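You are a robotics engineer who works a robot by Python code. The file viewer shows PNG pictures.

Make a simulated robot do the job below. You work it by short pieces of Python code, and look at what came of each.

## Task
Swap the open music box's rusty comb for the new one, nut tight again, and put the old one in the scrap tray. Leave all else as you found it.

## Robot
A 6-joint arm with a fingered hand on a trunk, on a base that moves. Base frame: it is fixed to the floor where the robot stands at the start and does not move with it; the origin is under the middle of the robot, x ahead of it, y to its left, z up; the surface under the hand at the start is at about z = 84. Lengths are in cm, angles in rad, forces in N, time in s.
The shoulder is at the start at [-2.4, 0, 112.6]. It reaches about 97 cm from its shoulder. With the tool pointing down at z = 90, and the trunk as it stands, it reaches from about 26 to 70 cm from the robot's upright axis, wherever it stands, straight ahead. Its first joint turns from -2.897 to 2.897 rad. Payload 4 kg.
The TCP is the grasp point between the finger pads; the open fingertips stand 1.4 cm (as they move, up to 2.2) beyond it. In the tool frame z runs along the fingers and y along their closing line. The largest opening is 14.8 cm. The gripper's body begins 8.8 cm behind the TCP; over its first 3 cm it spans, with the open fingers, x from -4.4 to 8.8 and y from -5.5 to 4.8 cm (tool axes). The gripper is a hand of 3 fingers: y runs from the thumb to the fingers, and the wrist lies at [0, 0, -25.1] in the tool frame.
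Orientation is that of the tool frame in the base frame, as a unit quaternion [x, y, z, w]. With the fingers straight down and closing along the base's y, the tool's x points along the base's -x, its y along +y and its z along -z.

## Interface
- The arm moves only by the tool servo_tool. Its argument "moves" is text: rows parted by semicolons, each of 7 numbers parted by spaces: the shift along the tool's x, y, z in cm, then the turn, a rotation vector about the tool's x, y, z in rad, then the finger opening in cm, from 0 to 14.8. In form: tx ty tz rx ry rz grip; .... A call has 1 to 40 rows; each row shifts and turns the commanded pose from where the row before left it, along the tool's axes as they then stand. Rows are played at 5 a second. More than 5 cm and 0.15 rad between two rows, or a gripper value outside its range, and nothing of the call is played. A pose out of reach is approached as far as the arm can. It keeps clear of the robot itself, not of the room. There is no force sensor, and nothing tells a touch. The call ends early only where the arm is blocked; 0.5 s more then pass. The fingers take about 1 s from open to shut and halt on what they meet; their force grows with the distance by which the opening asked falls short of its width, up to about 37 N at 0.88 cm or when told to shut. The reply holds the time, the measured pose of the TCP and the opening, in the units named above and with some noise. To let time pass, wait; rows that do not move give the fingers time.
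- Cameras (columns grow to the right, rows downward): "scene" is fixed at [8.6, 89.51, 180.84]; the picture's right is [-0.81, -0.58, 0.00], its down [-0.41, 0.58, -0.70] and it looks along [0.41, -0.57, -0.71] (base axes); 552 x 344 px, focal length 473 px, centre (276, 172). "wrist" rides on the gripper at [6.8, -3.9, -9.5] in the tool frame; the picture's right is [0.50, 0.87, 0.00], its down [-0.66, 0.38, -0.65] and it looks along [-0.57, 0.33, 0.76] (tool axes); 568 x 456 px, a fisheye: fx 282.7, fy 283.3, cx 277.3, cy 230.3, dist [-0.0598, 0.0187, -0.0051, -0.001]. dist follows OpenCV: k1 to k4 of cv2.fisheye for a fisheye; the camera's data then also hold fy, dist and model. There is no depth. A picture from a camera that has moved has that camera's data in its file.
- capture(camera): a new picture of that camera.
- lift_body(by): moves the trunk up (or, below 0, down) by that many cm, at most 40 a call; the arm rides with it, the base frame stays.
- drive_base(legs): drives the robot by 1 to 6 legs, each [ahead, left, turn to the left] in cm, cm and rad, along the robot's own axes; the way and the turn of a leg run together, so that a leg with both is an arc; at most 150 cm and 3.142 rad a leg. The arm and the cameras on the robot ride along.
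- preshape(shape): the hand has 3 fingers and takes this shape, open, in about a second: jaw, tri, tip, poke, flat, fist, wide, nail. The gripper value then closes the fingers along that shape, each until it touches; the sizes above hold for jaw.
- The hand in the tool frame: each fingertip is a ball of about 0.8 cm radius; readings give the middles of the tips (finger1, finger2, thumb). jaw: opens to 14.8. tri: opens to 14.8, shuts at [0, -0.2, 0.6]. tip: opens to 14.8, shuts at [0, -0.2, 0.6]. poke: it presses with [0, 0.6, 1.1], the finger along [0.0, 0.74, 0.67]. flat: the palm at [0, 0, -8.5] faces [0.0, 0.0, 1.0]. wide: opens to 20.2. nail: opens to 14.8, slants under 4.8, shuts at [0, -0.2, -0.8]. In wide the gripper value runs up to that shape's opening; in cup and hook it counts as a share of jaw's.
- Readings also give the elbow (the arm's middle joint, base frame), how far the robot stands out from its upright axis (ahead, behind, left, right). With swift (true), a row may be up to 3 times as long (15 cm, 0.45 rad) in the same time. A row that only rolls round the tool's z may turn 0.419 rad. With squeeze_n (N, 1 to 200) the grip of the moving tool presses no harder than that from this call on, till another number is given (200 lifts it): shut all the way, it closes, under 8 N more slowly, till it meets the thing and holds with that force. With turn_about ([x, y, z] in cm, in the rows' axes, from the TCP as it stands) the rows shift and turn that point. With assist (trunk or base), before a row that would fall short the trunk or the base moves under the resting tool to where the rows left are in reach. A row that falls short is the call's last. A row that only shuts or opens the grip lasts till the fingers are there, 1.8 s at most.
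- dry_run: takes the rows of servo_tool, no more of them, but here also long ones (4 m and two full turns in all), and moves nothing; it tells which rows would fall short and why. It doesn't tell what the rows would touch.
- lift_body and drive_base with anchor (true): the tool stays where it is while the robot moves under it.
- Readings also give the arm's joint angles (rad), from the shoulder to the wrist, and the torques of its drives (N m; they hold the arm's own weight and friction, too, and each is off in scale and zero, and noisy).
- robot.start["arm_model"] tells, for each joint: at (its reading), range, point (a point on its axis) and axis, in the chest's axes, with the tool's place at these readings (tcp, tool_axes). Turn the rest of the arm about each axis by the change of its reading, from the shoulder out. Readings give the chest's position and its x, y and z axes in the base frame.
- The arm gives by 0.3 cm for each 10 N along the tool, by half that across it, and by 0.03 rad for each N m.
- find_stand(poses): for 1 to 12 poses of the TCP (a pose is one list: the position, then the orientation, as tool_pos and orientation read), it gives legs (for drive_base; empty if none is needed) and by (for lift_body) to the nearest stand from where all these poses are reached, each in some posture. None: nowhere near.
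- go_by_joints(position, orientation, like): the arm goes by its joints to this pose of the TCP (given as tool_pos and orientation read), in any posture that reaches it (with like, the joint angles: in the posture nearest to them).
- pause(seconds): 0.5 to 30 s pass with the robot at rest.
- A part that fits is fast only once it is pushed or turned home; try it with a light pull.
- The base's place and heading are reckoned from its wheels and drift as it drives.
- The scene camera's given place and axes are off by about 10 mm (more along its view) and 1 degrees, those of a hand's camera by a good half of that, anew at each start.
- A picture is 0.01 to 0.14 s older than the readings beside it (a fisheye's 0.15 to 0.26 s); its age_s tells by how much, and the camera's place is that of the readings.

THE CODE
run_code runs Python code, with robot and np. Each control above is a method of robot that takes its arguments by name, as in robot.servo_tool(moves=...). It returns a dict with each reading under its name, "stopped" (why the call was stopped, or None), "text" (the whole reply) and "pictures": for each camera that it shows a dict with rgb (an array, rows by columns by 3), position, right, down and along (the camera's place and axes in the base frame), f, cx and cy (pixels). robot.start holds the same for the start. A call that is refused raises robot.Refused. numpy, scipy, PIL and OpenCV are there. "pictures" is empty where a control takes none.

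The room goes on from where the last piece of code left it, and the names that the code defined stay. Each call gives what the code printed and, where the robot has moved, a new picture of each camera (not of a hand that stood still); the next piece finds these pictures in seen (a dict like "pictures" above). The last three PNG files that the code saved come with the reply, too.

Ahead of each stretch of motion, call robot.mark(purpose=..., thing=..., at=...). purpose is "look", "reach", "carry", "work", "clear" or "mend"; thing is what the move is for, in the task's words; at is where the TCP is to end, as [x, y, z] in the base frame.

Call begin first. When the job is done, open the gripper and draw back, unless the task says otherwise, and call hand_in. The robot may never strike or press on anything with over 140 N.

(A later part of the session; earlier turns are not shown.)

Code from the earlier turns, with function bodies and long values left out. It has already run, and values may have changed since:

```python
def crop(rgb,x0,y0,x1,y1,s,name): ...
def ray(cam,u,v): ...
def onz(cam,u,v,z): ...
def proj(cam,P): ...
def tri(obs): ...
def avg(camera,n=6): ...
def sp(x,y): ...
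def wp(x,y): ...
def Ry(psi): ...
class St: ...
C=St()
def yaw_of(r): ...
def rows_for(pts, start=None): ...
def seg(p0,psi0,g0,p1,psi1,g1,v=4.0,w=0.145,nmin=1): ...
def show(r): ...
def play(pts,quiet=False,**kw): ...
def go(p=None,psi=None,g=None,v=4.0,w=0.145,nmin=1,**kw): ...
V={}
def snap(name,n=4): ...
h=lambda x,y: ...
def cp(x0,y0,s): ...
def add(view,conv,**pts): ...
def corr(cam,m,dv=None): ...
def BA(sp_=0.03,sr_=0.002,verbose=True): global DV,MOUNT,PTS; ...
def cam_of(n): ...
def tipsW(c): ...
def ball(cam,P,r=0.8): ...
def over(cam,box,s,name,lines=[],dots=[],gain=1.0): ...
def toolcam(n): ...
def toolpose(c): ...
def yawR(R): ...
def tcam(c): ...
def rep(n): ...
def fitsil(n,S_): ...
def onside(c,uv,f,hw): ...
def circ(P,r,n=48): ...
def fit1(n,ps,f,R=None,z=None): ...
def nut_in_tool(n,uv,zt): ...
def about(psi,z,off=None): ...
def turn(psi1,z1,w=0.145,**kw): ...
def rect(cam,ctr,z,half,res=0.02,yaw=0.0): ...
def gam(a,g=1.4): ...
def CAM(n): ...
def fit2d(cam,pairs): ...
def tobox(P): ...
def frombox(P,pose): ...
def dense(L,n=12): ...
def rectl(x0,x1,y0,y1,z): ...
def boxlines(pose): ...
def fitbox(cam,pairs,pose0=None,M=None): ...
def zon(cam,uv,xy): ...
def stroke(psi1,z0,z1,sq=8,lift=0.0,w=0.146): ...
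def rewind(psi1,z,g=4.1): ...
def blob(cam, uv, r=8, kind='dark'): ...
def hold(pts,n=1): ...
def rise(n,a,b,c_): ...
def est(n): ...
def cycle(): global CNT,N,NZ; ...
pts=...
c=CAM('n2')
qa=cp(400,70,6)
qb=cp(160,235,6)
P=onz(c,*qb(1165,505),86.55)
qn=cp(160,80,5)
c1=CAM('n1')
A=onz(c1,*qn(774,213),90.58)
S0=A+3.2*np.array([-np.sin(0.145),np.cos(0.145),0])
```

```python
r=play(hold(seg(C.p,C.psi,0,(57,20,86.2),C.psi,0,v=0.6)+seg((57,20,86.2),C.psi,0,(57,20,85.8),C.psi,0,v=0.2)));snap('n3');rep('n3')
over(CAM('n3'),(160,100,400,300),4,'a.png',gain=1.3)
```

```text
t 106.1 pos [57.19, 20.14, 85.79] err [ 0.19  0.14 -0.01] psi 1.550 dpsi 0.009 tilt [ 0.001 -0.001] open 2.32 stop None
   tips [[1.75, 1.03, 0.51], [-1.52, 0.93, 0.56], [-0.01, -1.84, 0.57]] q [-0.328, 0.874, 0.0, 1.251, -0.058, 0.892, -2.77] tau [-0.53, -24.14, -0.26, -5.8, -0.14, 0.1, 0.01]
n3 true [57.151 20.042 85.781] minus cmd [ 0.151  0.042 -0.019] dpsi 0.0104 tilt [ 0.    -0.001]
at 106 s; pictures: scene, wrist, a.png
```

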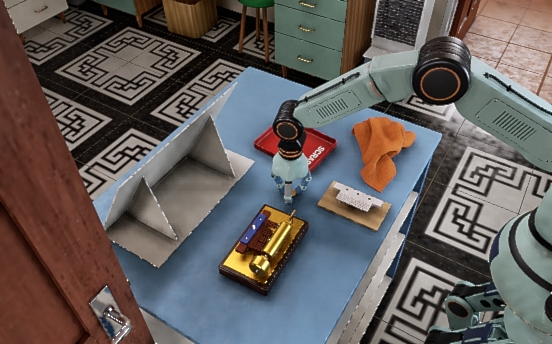

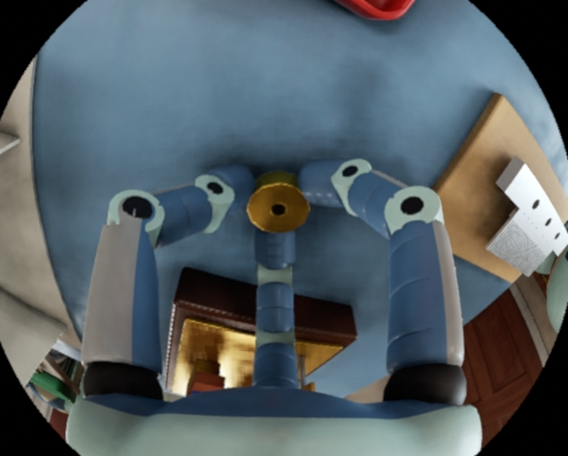

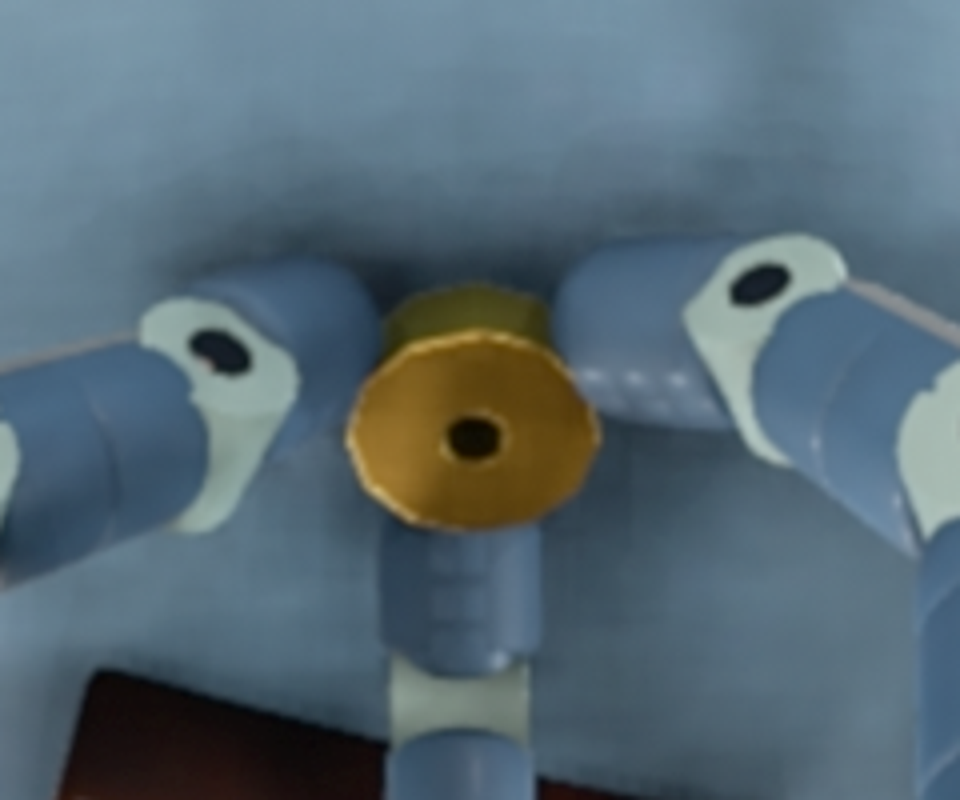

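```python
r=play(hold(seg(C.p,C.psi,0,(57,20,85.5),C.psi,0,v=0.15)));snap('n4');rep('n4')
print(blob(V['n3'],(278,209),9),blob(V['n4'],(278,209),9))
```

```text
t 106.8 pos [57.16, 20.03, 85.71] err [0.16 0.03 0.21] psi 1.550 dpsi 0.009 tilt [ 0.001 -0.001] open 2.32 stop None
   tips [[1.87, 1.08, 0.51], [-1.52, 0.93, 0.56], [-0.01, -1.84, 0.57]] q [-0.328, 0.876, 0.0, 1.251, -0.058, 0.887, -2.77] tau [-0.49, -22.39, -0.38, -5.44, -0.16, 0.07, -0.01]
n4 true [57.172 20.01  85.616] minus cmd [0.172 0.01  0.116] dpsi 0.0110 tilt [ 0.004 -0.001]
[277.986 209.149] [277.992 209.203]
at 107 s; pictures: scene, wrist
```

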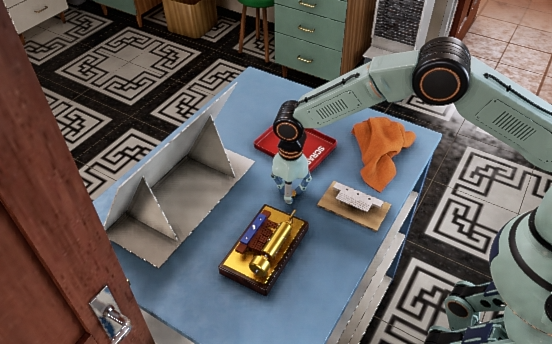

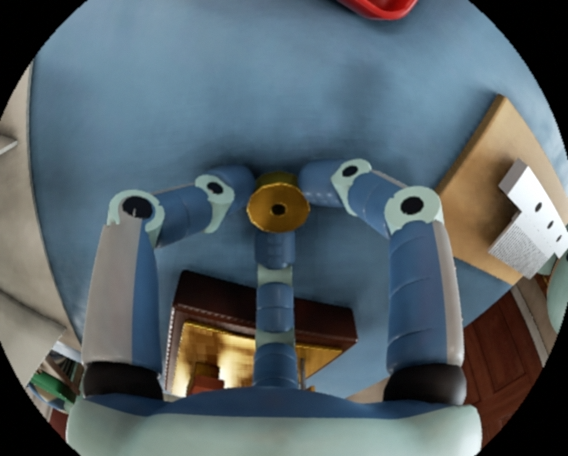

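```python
NUTPARK=dict(cmd=np.array([57,20,85.65]),psi=1.55,true=est('n4'))
robot.mark(purpose='clear',thing='nut',at=[57,20,90])
p=np.array([57,20,85.6])
play([(p,C.psi,0.0),(p,C.psi,4.2)],quiet=True)
play(hold(seg(C.p,C.psi,4.2,(57,20,88.0),C.psi,4.6,v=1.2)),quiet=True);snap('n5');rep('n5')
robot.mark(purpose='reach',thing='clamp bar',at=[54.2,38.2,92])
pts=seg(C.p,C.psi,4.6,(56.6,22,94),1.58,4.8,v=3)+seg((56.6,22,94),1.58,4.8,(54.6,35.5,96.5),1.69,4.8,v=3.5)+seg((54.6,35.5,96.5),1.69,4.8,(54.25,38.15,94.3),1.706,4.8,v=2)
play(hold(pts));snap('b1');rep('b1')
over(CAM('n5'),(160,100,400,300),4,'b.png',gain=1.3)
over(CAM('b1'),(160,60,400,280),5,'a.png',boxlines([54.79,38.27,0.145]),gain=1.3)
```

```text
n5 true [57.129 19.923 88.134] minus cmd [ 0.129 -0.077  0.134] dpsi 0.0113 tilt [ 0.003 -0.001]
t 111.0 pos [54.23, 38.24, 94.31] err [-0.02  0.09  0.01] psi 1.706 dpsi 0.011 tilt [0.003 0.   ] open 4.82 stop None
   tips [[2.64, 1.63, 0.49], [-2.82, 1.67, 0.63], [-0.05, -3.19, 0.63]] q [-0.606, 0.949, 0.0, 0.864, -0.08, 1.218, -2.658] tau [-1.38, -25.29, -0.35, -6.48, -0.11, 0.08, 0.05]
b1 true [54.345 38.074 94.185] minus cmd [ 0.095 -0.076 -0.115] dpsi 0.0117 tilt [0.005 0.   ]
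at 111 s; pictures: scene, wrist, b.png, a.png
```

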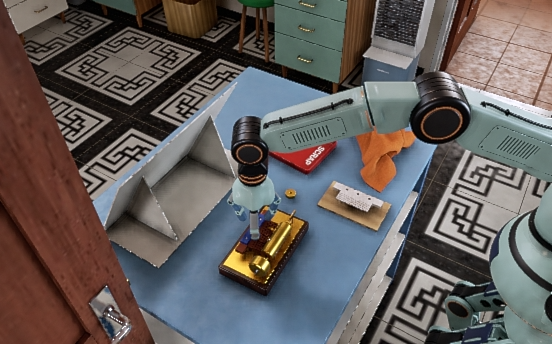

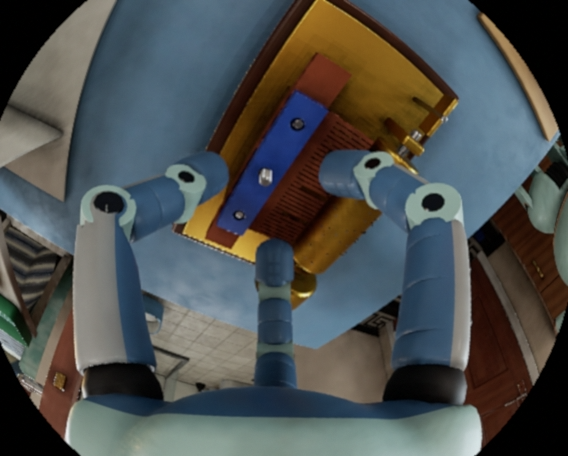

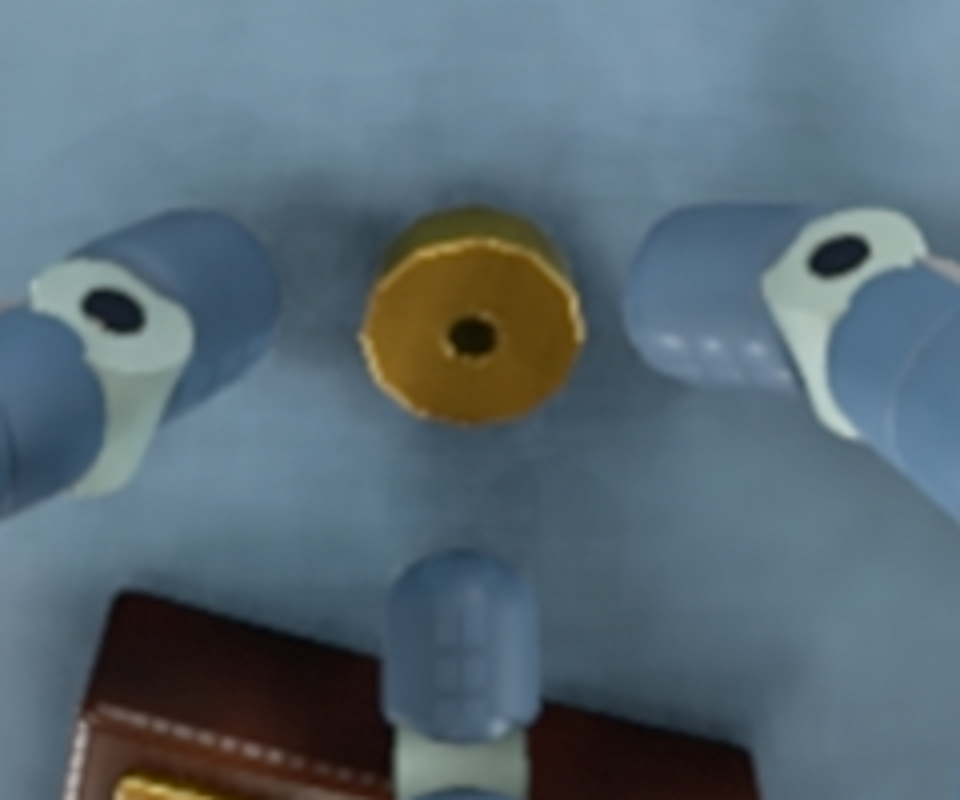

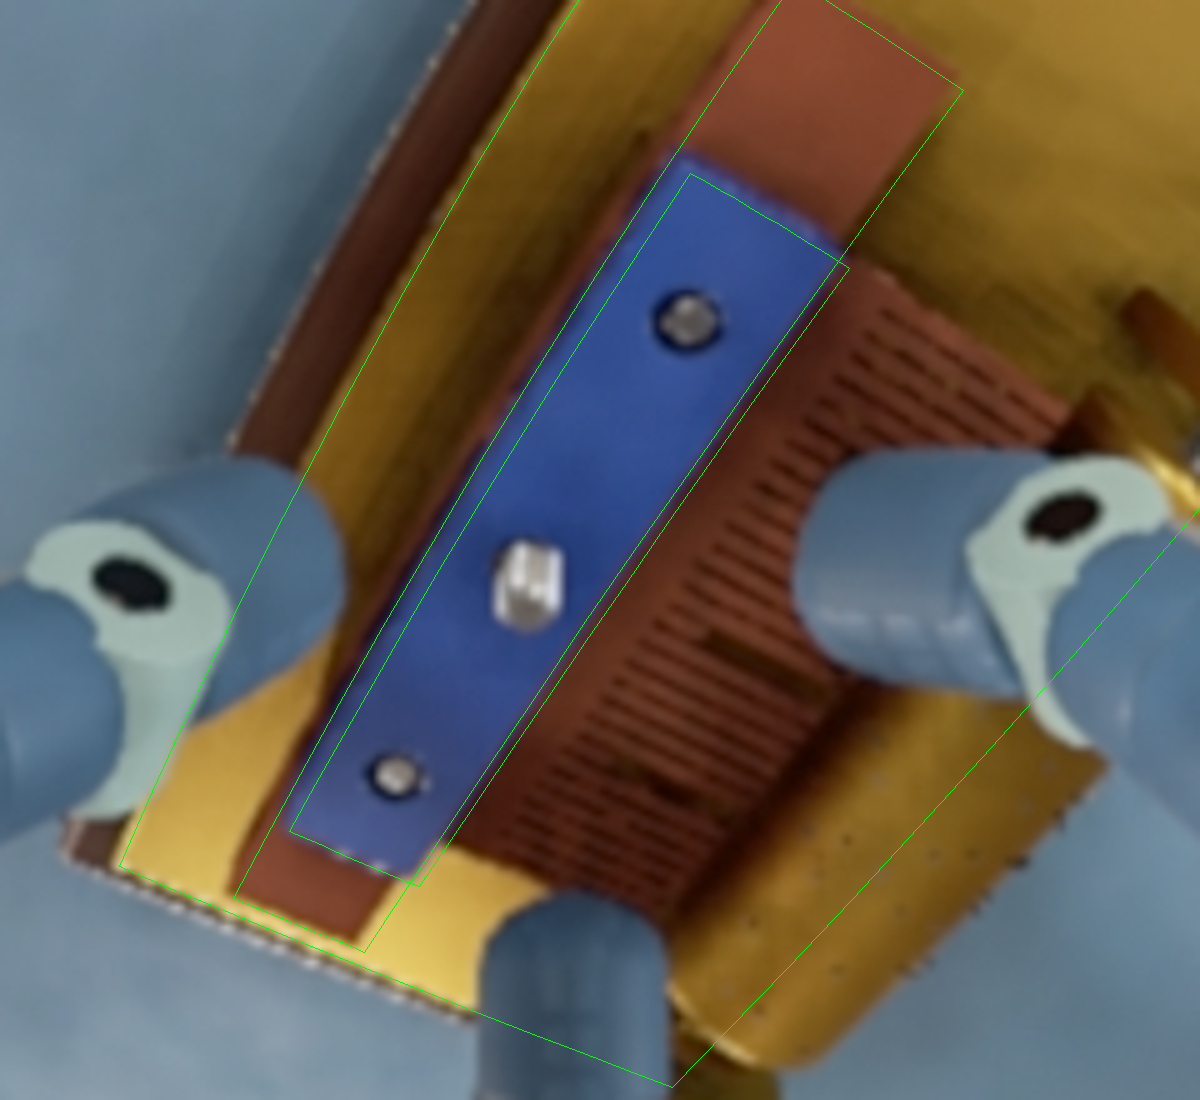

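```python
qb1=cp(160,60,5)
c=CAM('b1');A=onz(c,*blob(c,qb1(688,320),10,'blue'),90.58);B=onz(c,*blob(c,qb1(394,778),8,'blue'),90.58)
tp,Rt=toolpose(V['b1']);print(A,B,np.linalg.norm(A-B),'in tool',Rt.inv().apply(A-tp),Rt.inv().apply(B-tp))
r=play(hold(seg(C.p,C.psi,4.8,(54.25,38.15,92.3),C.psi,4.8,v=1.0)+seg((54.25,38.15,92.3),C.psi,4.8,(54.25,38.15,91.8),C.psi,4.8,v=0.25)));snap('b2');rep('b2')
over(CAM('b2'),(160,60,400,280),5,'a.png',gain=1.3)
```

```text
[55.384 35.045 90.58 ] [54.443 41.4   90.58 ] 6.423609201368056 in tool [ 3.146 -0.564  3.61 ] [-3.278 -0.564  3.606]
t 112.5 pos [54.17, 38.27, 91.96] err [-0.08  0.12  0.16] psi 1.706 dpsi 0.011 tilt [0.001 0.004] open 4.84 stop None
   tips [[2.64, 1.63, 0.49], [-2.69, 1.6, 0.59], [-0.05, -3.19, 0.63]] q [-0.602, 0.976, 0.0, 0.88, -0.079, 1.175, -2.658] tau [-0.45, -22.95, -0.32, -6.34, -0.27, -0.13, -0.02]
b2 true [54.173 38.163 91.97 ] minus cmd [-0.077  0.013  0.17 ] dpsi 0.0099 tilt [0.001 0.002]
at 113 s; pictures: scene, wrist, a.png
```

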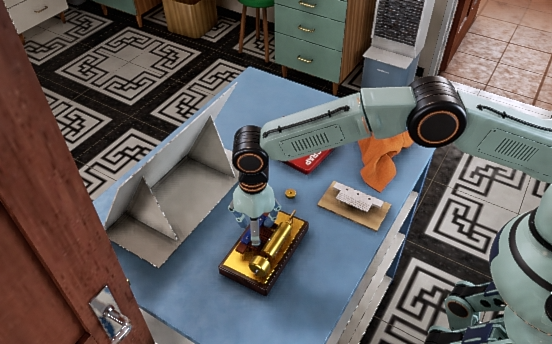

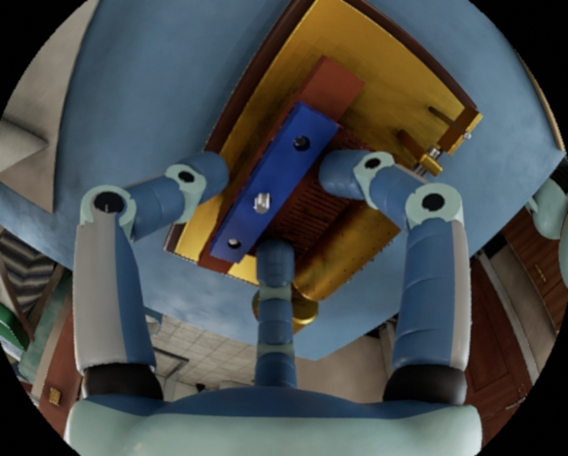

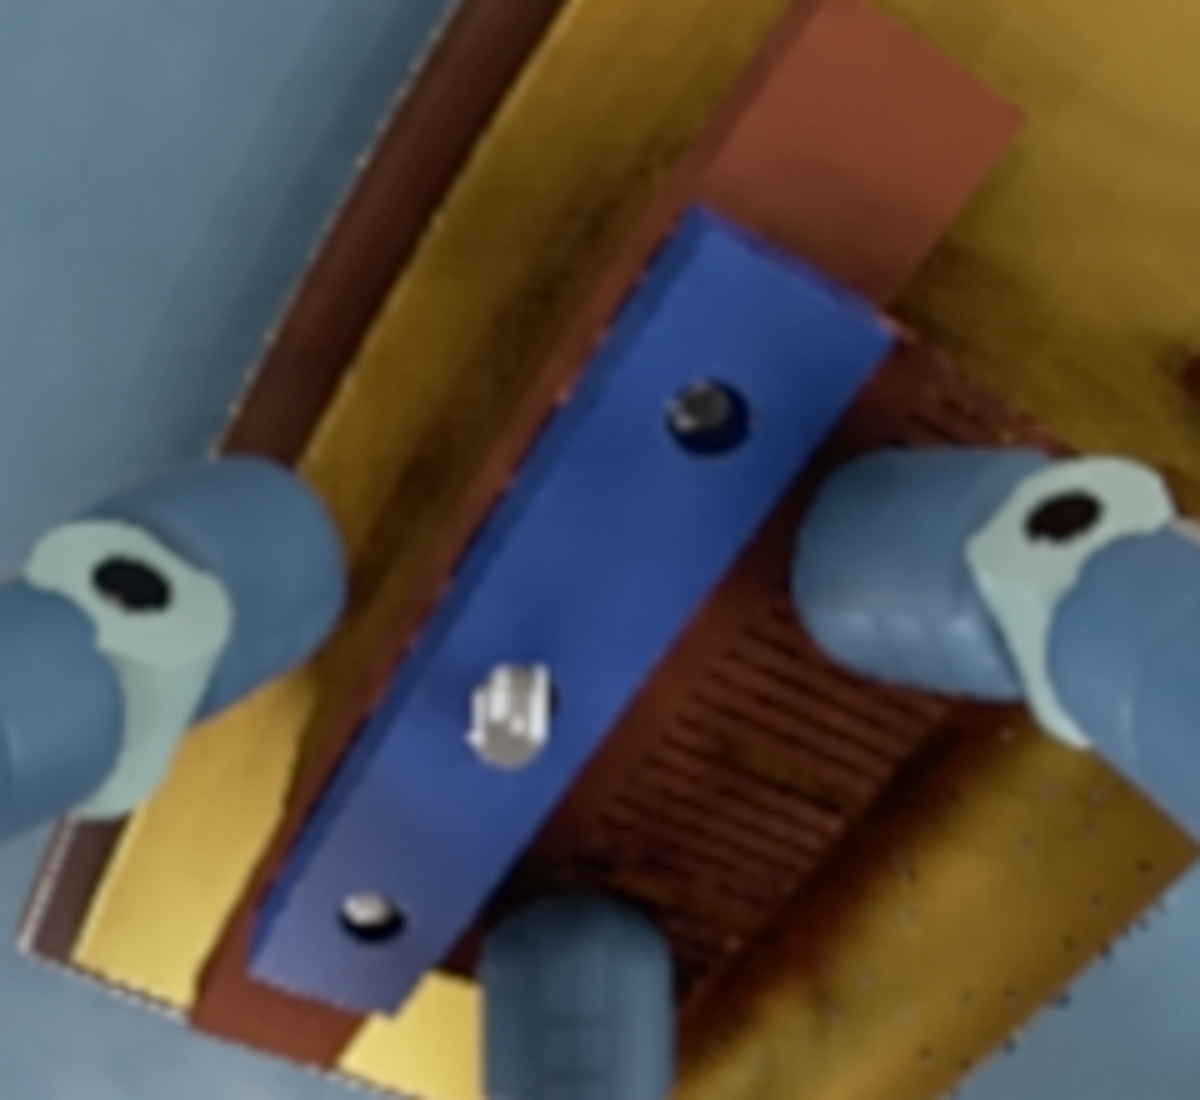

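```python
p=np.array([54.27,38.17,92.1])
r=play([(p,C.psi,4.2),(p,C.psi,0.0),(p,C.psi,0.0)],squeeze_n=6);snap('b3');rep('b3')
over(CAM('b3'),(160,60,400,280),5,'a.png',gain=1.3)
```

```text
t 114.6 pos [53.96, 38.16, 92.22] err [-0.31 -0.01  0.12] psi 1.706 dpsi 0.011 tilt [0.003 0.003] open 1.25 stop None
   tips [[0.81, 0.65, 0.83], [-0.79, 0.73, 0.8], [0.06, -2.28, 0.61]] q [-0.604, 0.972, 0.0, 0.881, -0.08, 1.18, -2.656] tau [-0.34, -24.33, -0.77, -7.25, -0.51, -0.9, 0.0]
b3 true [54.02  38.13  92.155] minus cmd [-0.25  -0.04   0.055] dpsi 0.0104 tilt [0.002 0.002]
at 115 s; pictures: scene, wrist, a.png
```

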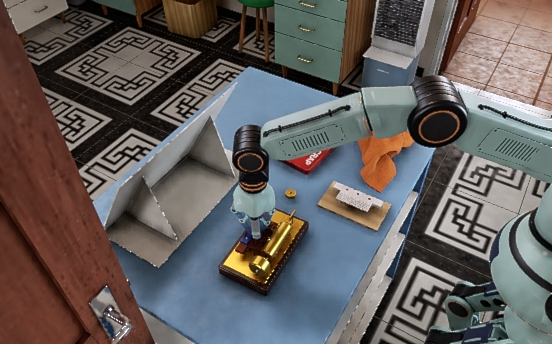

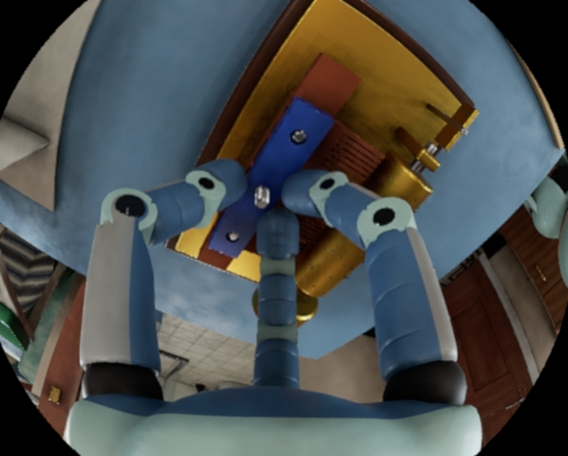

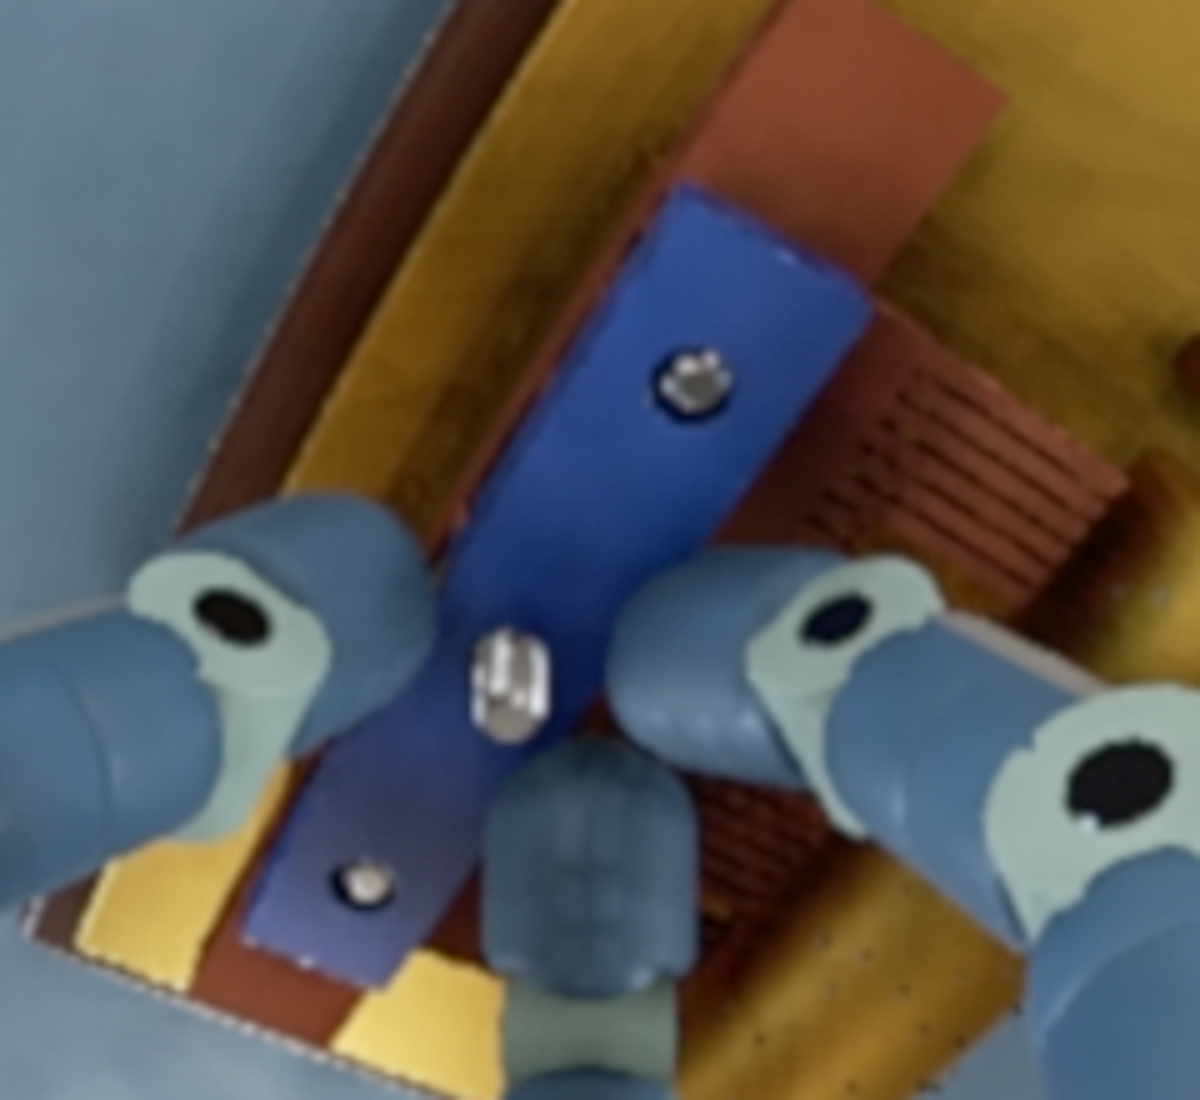

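```python
robot.mark(purpose='carry',thing='clamp bar',at=[38,33,86])
p=np.array([54.0,38.13,92.15])
r=play(hold([(p,C.psi,0.0)]+seg(p,C.psi,0,p+[0,0,0.6],C.psi,0,v=0.2)));snap('b4');rep('b4')
over(CAM('b4'),(160,60,400,280),5,'a.png',gain=1.3)
```

```text
t 115.8 pos [53.98, 38.28, 92.7] err [-0.02  0.15 -0.05] psi 1.706 dpsi 0.011 tilt [0.003 0.003] open 1.28 stop None
   tips [[0.64, 0.36, 0.55], [-0.59, 0.38, 0.47], [0.04, -1.69, 0.44]] q [-0.606, 0.96, 0.0, 0.89, -0.08, 1.183, -2.655] tau [-0.73, -26.86, -0.39, -8.35, -0.46, -0.47, -0.03]
b4 true [53.917 38.241 92.639] minus cmd [-0.083  0.111 -0.111] dpsi 0.0103 tilt [0.003 0.   ]
at 116 s; pictures: scene, wrist, a.png
```

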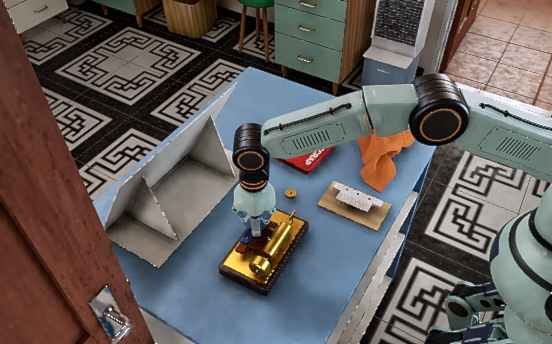

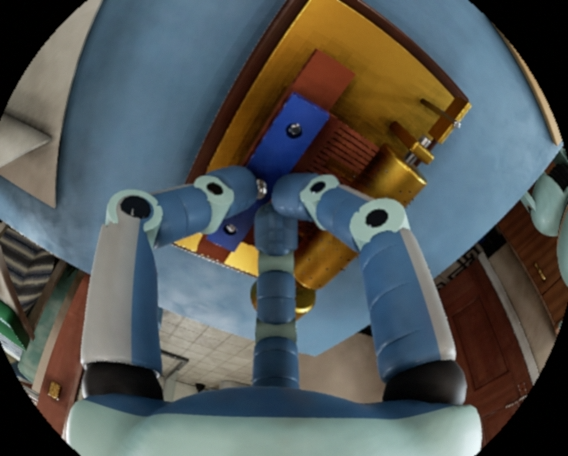

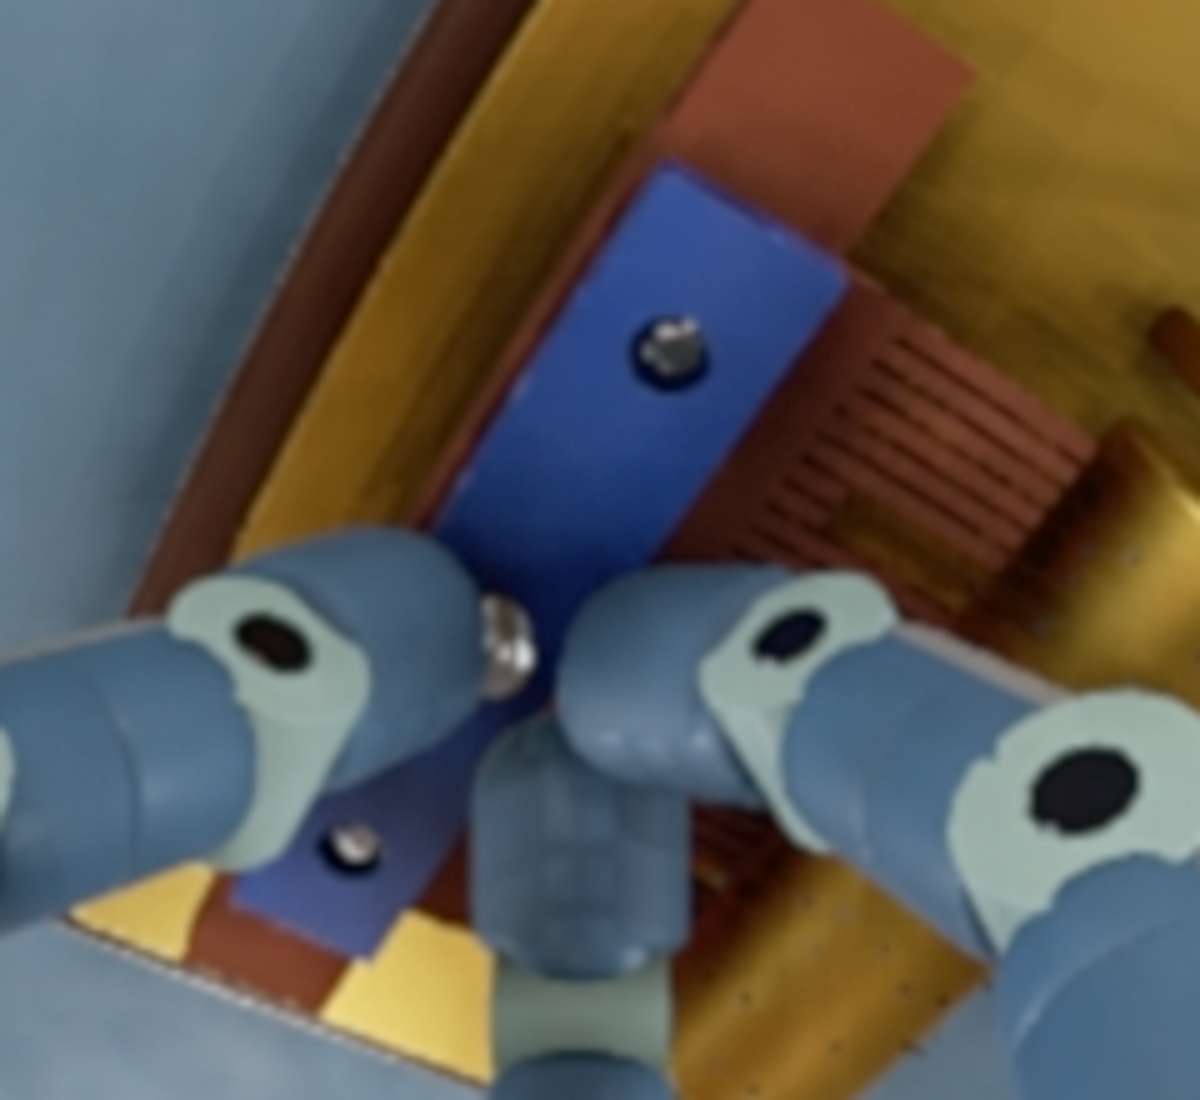

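```python
robot.mark(purpose='mend',thing='clamp bar',at=[54.3,38.2,95.8])
play([(C.p.copy(),C.psi,4.4)]+seg(C.p,C.psi,4.4,(54.3,38.17,95.8),C.psi,6,v=1.6),quiet=True)
r=robot.preshape(shape='nail');print(r['text']);C.g=r['opening']
r=play(hold([(C.p.copy(),C.psi,3.6)],2));snap('b5');rep('b5')
over(CAM('b5'),(130,60,430,300),4,'a.png',gain=1.3)
sc3=avg('scene');crop(sc3['rgb'],210,170,310,270,9,'b.png')
```

```text
clock: 118.9
tool_pos: [54.24, 38.36, 95.9]
orientation: [0.757, -0.654, 0.0, -0.002]
opening: 14.08
shape: nail
fingertips: [[7.0, 4.06, 0.73], [-7.02, 3.98, 0.63], [-0.02, -8.12, 0.59]]
joint angles: [-0.607, 0.935, 0.0, 0.846, -0.08, 1.25, -2.658]
joint torques: [-1.72, -25.02, -0.5, -6.3, -0.19, 0.11, 0.05]
elbow: [26.32, 18.5, 128.3]
trunk travel left (down, up): [-27.6, 4.1]
robot x, y, heading: [0.13, -0.03, 0.004]
stands out: [63.3, 27.7, 45.9, 26.0]
chest position: [-5.34, -0.04, 112.98]
chest axes: [[0.9913, 0.0, -0.1315], [0.0, 1.0, 0.0], [0.1315, 0.0, 0.9913]]
t 121.7 pos [54.24, 38.36, 95.91] err [-0.06  0.19  0.11] psi 1.706 dpsi 0.011 tilt [0.003 0.003] open 3.62 stop None
   tips [[2.18, 1.3, -0.78], [-2.29, 1.31, -0.84], [-0.03, -2.63, -0.8]] q [-0.607, 0.935, 0.0, 0.846, -0.08, 1.248, -2.658] tau [-1.28, -24.5, -0.7, -7.1, -0.15, 0.1, 0.02]
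b5 true [54.289 38.187 95.775] minus cmd [-0.011  0.017 -0.025] dpsi 0.0103 tilt [0.003 0.003]
at 122 s; pictures: scene, wrist, a.png, b.png
```

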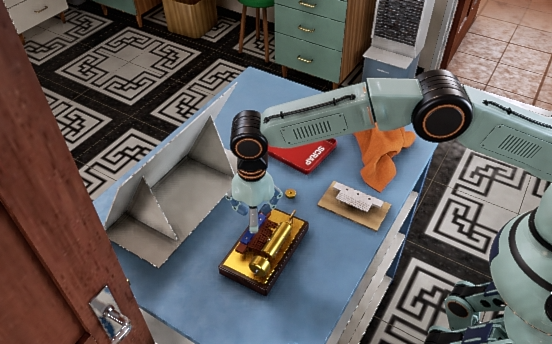

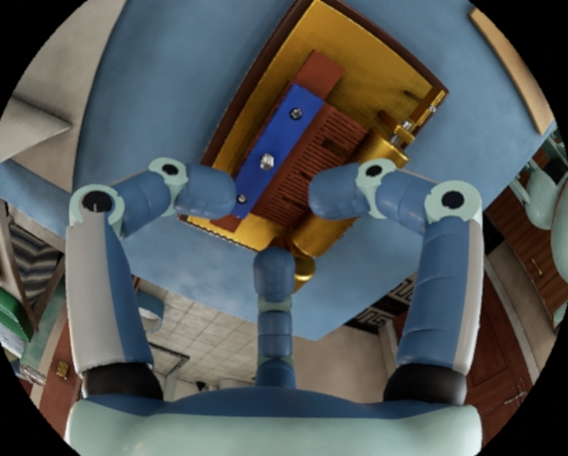

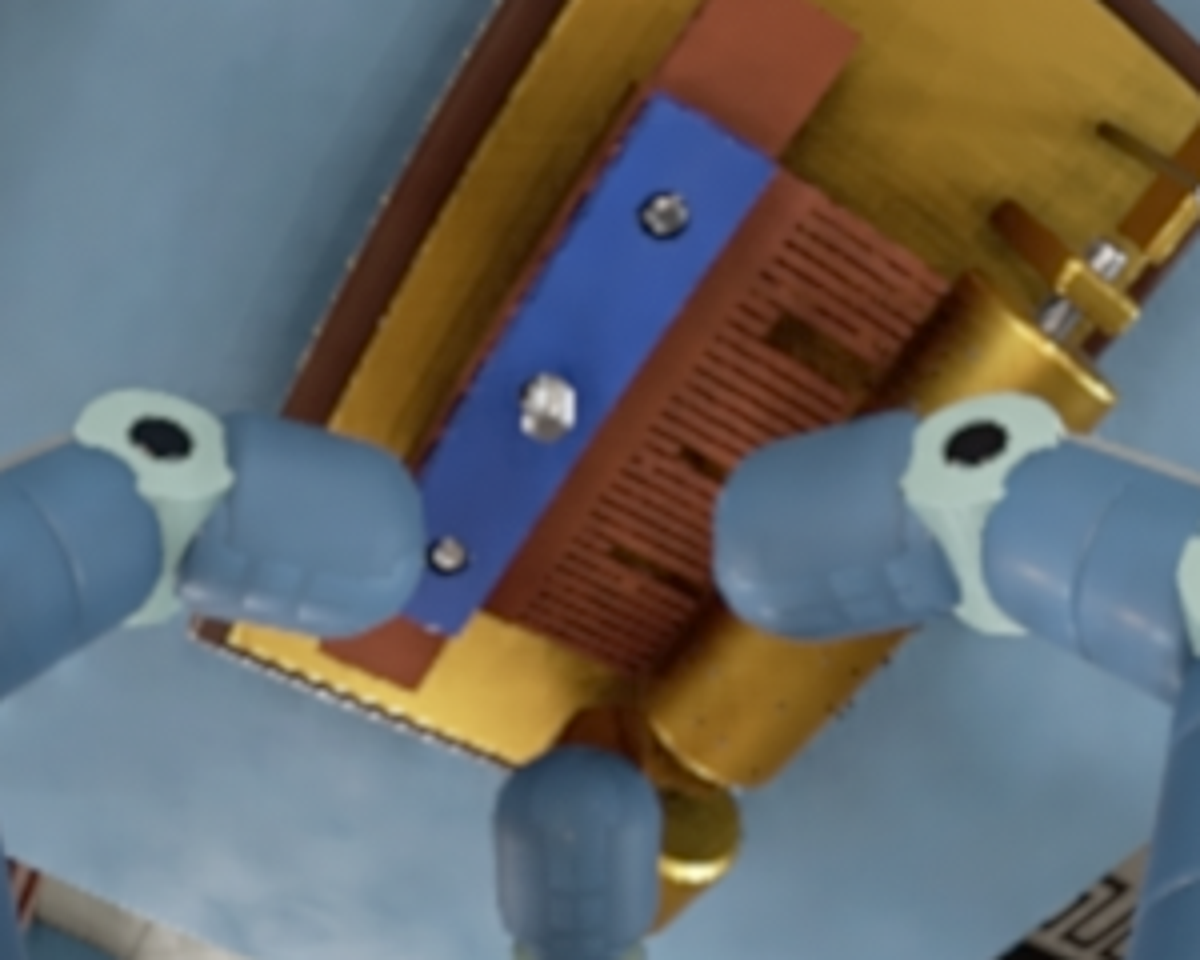

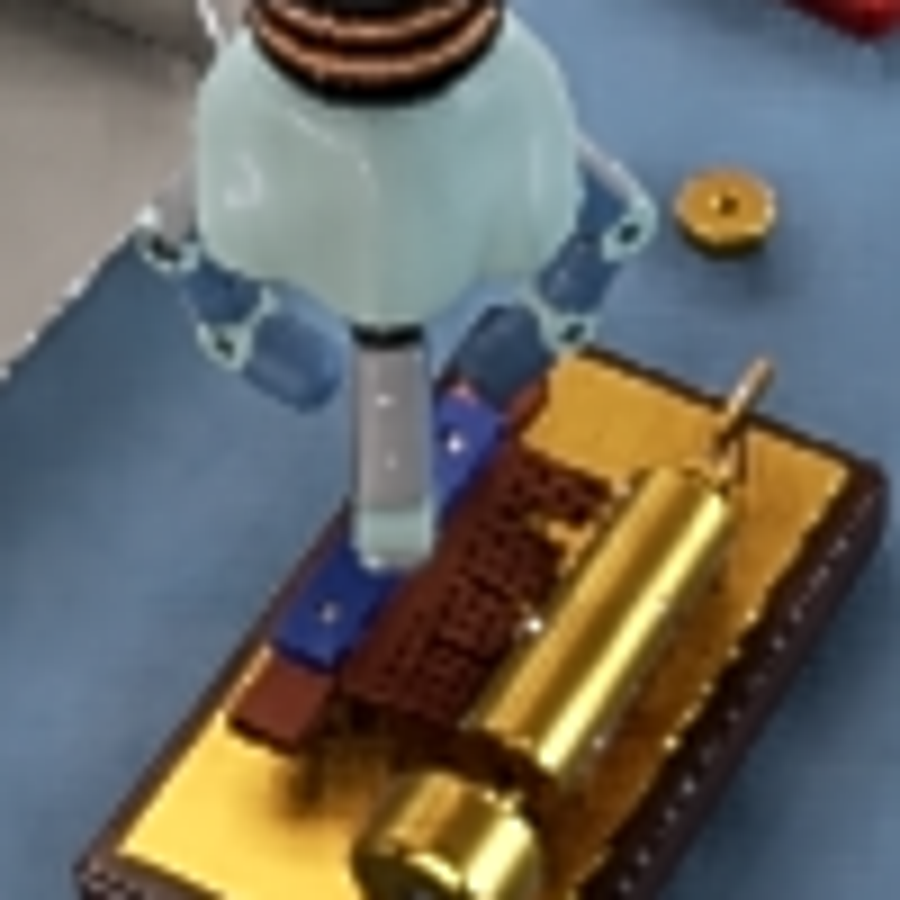

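```python
qq=cp(130,60,4)
for f,ps in [(2,[(425,530),(418,485),(390,450),(415,585),(375,625)]),(0,[(712,530),(722,480),(755,447),(722,585),(765,628)])]:
    for R in [None,0.95]: fit1('b5',[qq(*p) for p in ps],f,R)
c=tcam(V['b5'])
print([onside(c,qq(*uv),f,1.0) for uv,f in [((975,443),0),((161,438),2)]],[onside(c,uv,f,1.0) for uv,f in [((453,200),0),((95,201),2)]])
c=CAM('b5');A=onz(c,*blob(c,qq(663,215),9,'blue'),90.58);B=onz(c,*blob(c,qq(447,555),7,'blue'),90.58)
tp,Rt=toolpose(V['b5']);print(A,B,np.linalg.norm(A-B),'in tool',Rt.inv().apply(A-tp),Rt.inv().apply(B-tp))
```

```text
b5 2 [ 2.996 -0.187  1.091] [-0.02  0.01 -0.    0.02 -0.01]
b5 2 [ 2.817 -0.087  0.9  ] [-0.05  0.01  0.05  0.    0.05]
b5 0 [ 2.772 -0.072  1.086] [-0.02  0.02 -0.01  0.01 -0.  ]
b5 0 [2.593 0.038 0.9  ] [-0.05  0.02  0.06 -0.01  0.06]
[array([ 4.539, -1.213]), array([ 4.734, -1.241])] [array([ 6.205, -4.073]), array([ 6.213, -4.091])]
[55.344 35.114 90.58 ] [54.414 41.5   90.58 ] 6.453374403606566 in tool [ 3.207 -0.58   5.188] [-3.246 -0.587  5.206]
at 122 s; pictures: none, as the robot has not moved
```

```python
robot.mark(purpose='reach',thing='clamp bar',at=[53.9,38.1,90.9])
p=np.array([53.88,38.11,92.6])
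r=play(hold(seg(C.p,C.psi,3.6,p,C.psi,4.7,v=1.2)+seg(p,C.psi,4.7,(53.88,38.11,91.15),C.psi,4.7,v=0.4)));snap('b6');rep('b6')
over(CAM('b6'),(130,60,430,300),4,'a.png',gain=1.3)
```

```text
t 123.5 pos [53.82, 38.19, 91.21] err [-0.06  0.08  0.06] psi 1.706 dpsi 0.011 tilt [0.004 0.002] open 4.81 stop None
   tips [[2.7, 1.48, -0.85], [-2.65, 1.61, -0.78], [0.0, -3.15, -0.82]] q [-0.606, 0.972, 0.0, 0.911, -0.082, 1.148, -2.653] tau [-1.38, -25.4, -0.4, -6.43, -0.19, 0.08, 0.04]
b6 true [53.873 38.113 91.039] minus cmd [-0.007  0.003 -0.111] dpsi 0.0093 tilt [0.004 0.001]
at 124 s; pictures: scene, wrist, a.png
```

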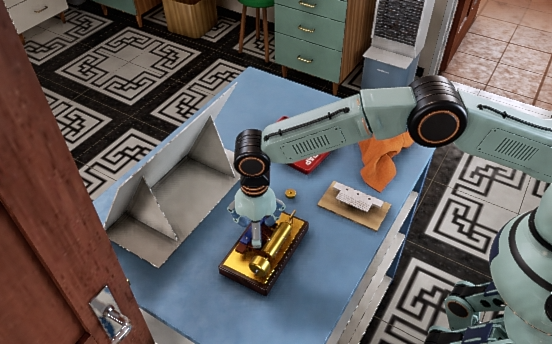

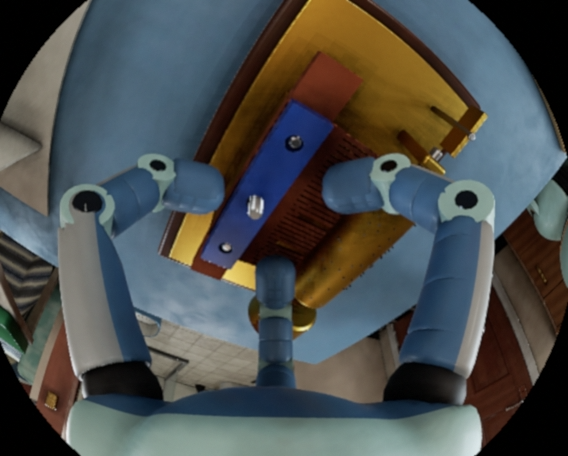

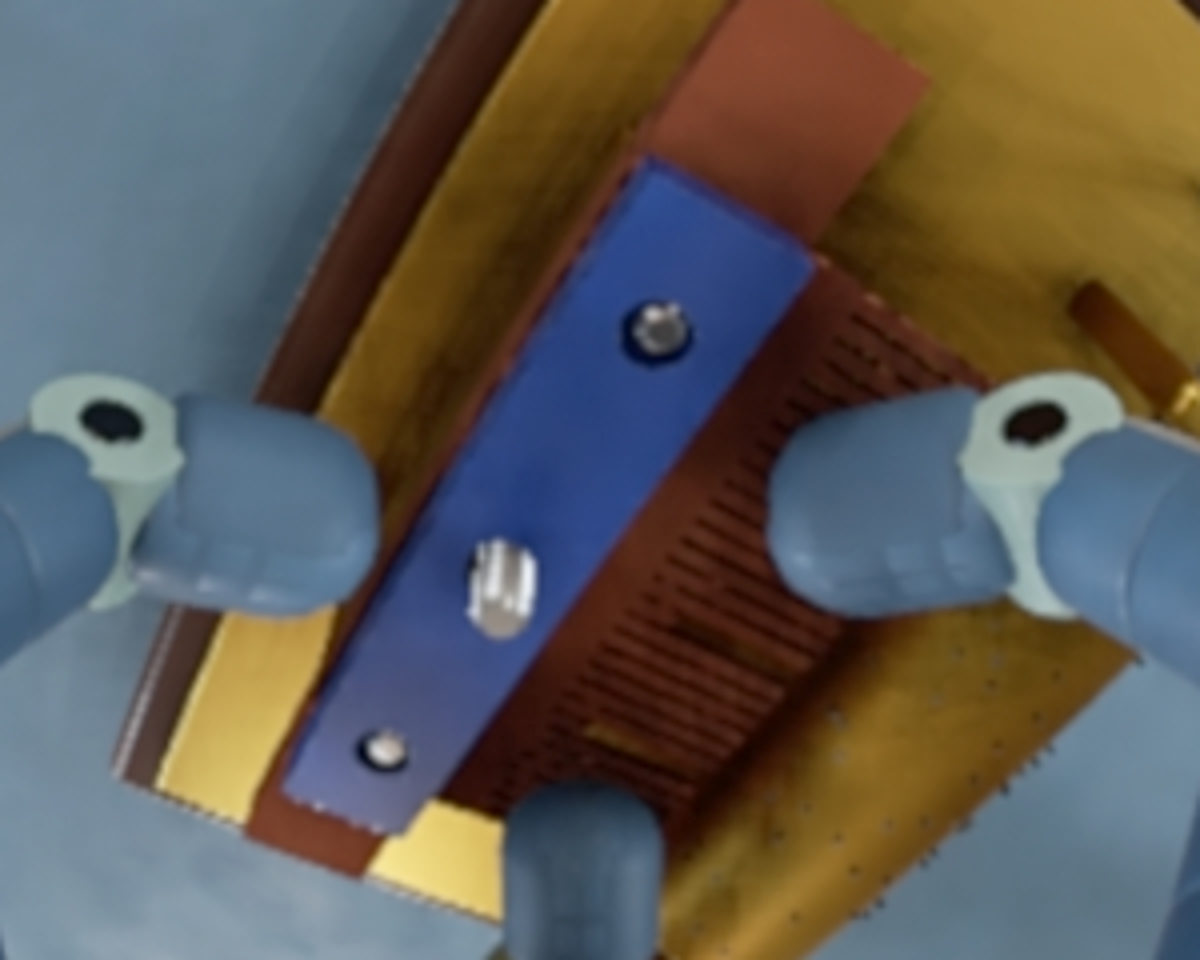

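```python
r=play(hold(seg(C.p,C.psi,4.7,(53.86,38.11,90.8),C.psi,4.7,v=0.2)));snap('b7');rep('b7')
over(CAM('b7'),(130,60,430,300),4,'a.png',gain=1.3)
```

```text
t 124.2 pos [53.79, 38.18, 90.91] err [-0.07  0.07  0.11] psi 1.706 dpsi 0.011 tilt [0.004 0.002] open 4.81 stop None
   tips [[2.7, 1.48, -0.85], [-2.65, 1.61, -0.78], [0.0, -3.15, -0.82]] q [-0.604, 0.976, 0.0, 0.913, -0.082, 1.143, -2.653] tau [-0.65, -25.14, 0.02, -6.57, -0.12, 0.05, 0.04]
b7 true [53.881 38.229 90.792] minus cmd [ 0.021  0.119 -0.008] dpsi 0.0094 tilt [0.002 0.001]
at 124 s; pictures: scene, wrist, a.png
```

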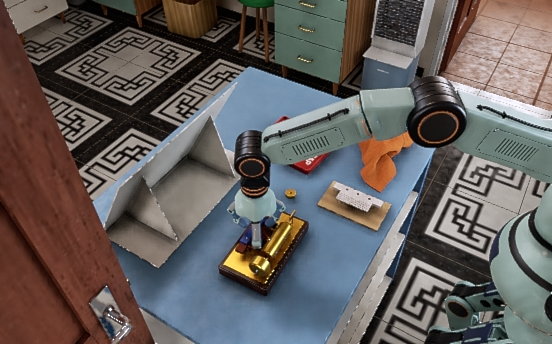

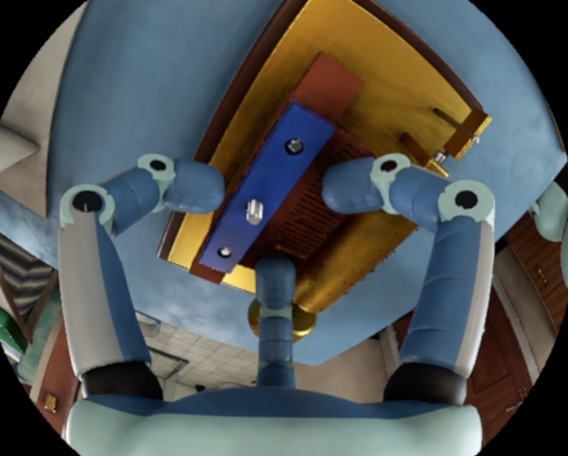

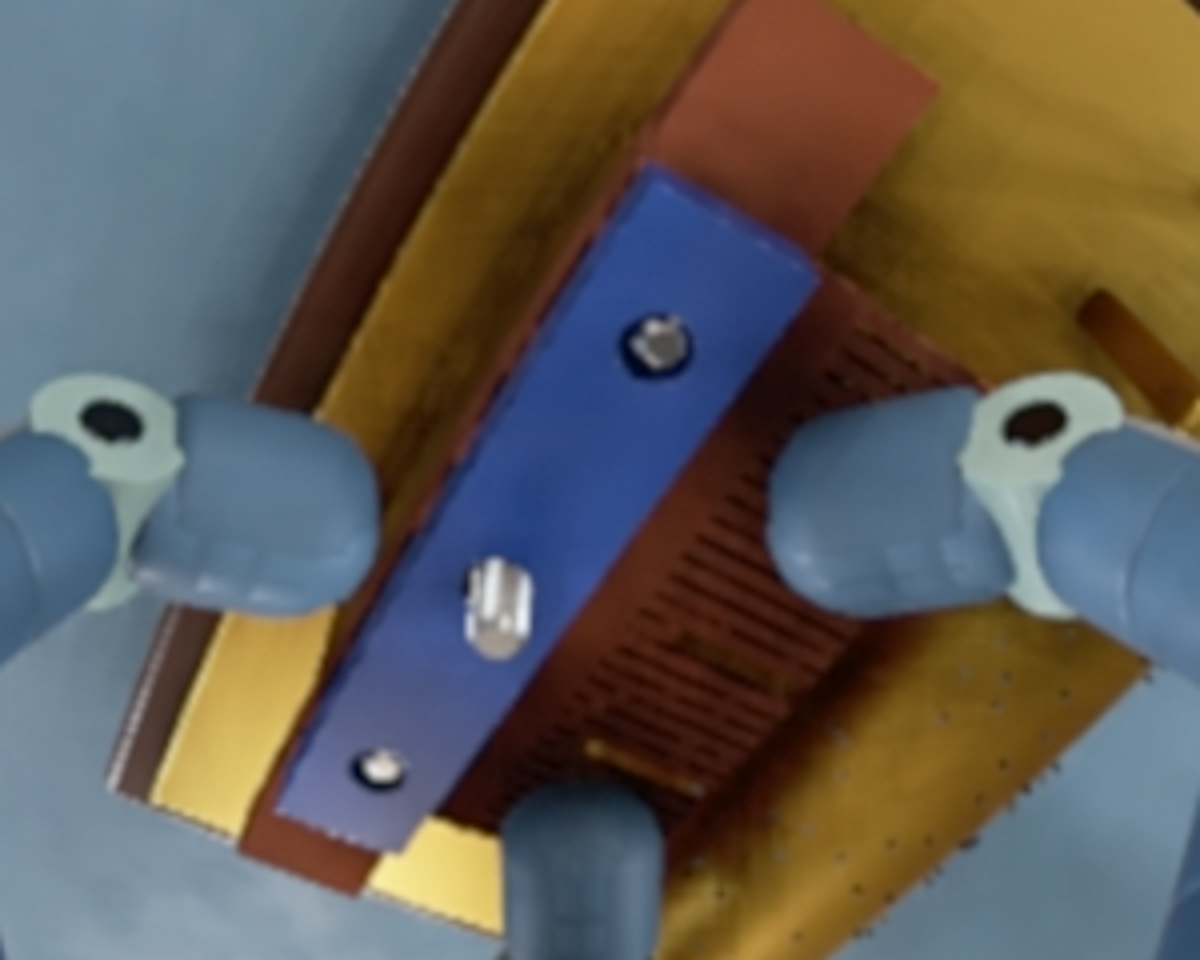

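```python
r=play(hold([(np.array([53.84,38.11,90.66]),C.psi,4.7)]));snap('b8');rep('b8')
over(CAM('b8'),(130,60,430,300),4,'a.png',gain=1.3)
r=play([(C.p.copy(),C.psi,0.0),(C.p.copy(),C.psi,0.0)],squeeze_n=6);snap('b9');rep('b9')
over(CAM('b9'),(130,60,430,300),4,'b.png',gain=1.3)
```

```text
t 125.0 pos [53.77, 38.14, 90.73] err [-0.07  0.03  0.07] psi 1.706 dpsi 0.011 tilt [0.004 0.005] open 4.81 stop None
   tips [[2.7, 1.48, -0.85], [-2.65, 1.61, -0.78], [0.0, -3.15, -0.82]] q [-0.604, 0.974, 0.0, 0.92, -0.084, 1.138, -2.653] tau [-1.29, -24.81, -0.22, -6.96, -0.17, 0.24, 0.01]
b8 true [53.795 38.007 90.621] minus cmd [-0.045 -0.103 -0.039] dpsi 0.0103 tilt [0.002 0.002]
t 128.7 pos [53.6, 38.2, 90.6] err [-0.24  0.09 -0.06] psi 1.706 dpsi 0.011 tilt [0.003 0.   ] open 2.53 stop None
   tips [[0.61, 0.26, -0.92], [-0.58, 0.33, -0.86], [-0.02, -2.84, -0.75]] q [-0.606, 0.974, 0.0, 0.925, -0.084, 1.134, -2.651] tau [-0.1, -26.05, -0.77, -8.24, -0.54, -0.77, 0.0]
b9 true [53.53  38.084 90.553] minus cmd [-0.31  -0.026 -0.107] dpsi 0.0110 tilt [ 0.001 -0.   ]
at 129 s; pictures: scene, wrist, a.png, b.png
```

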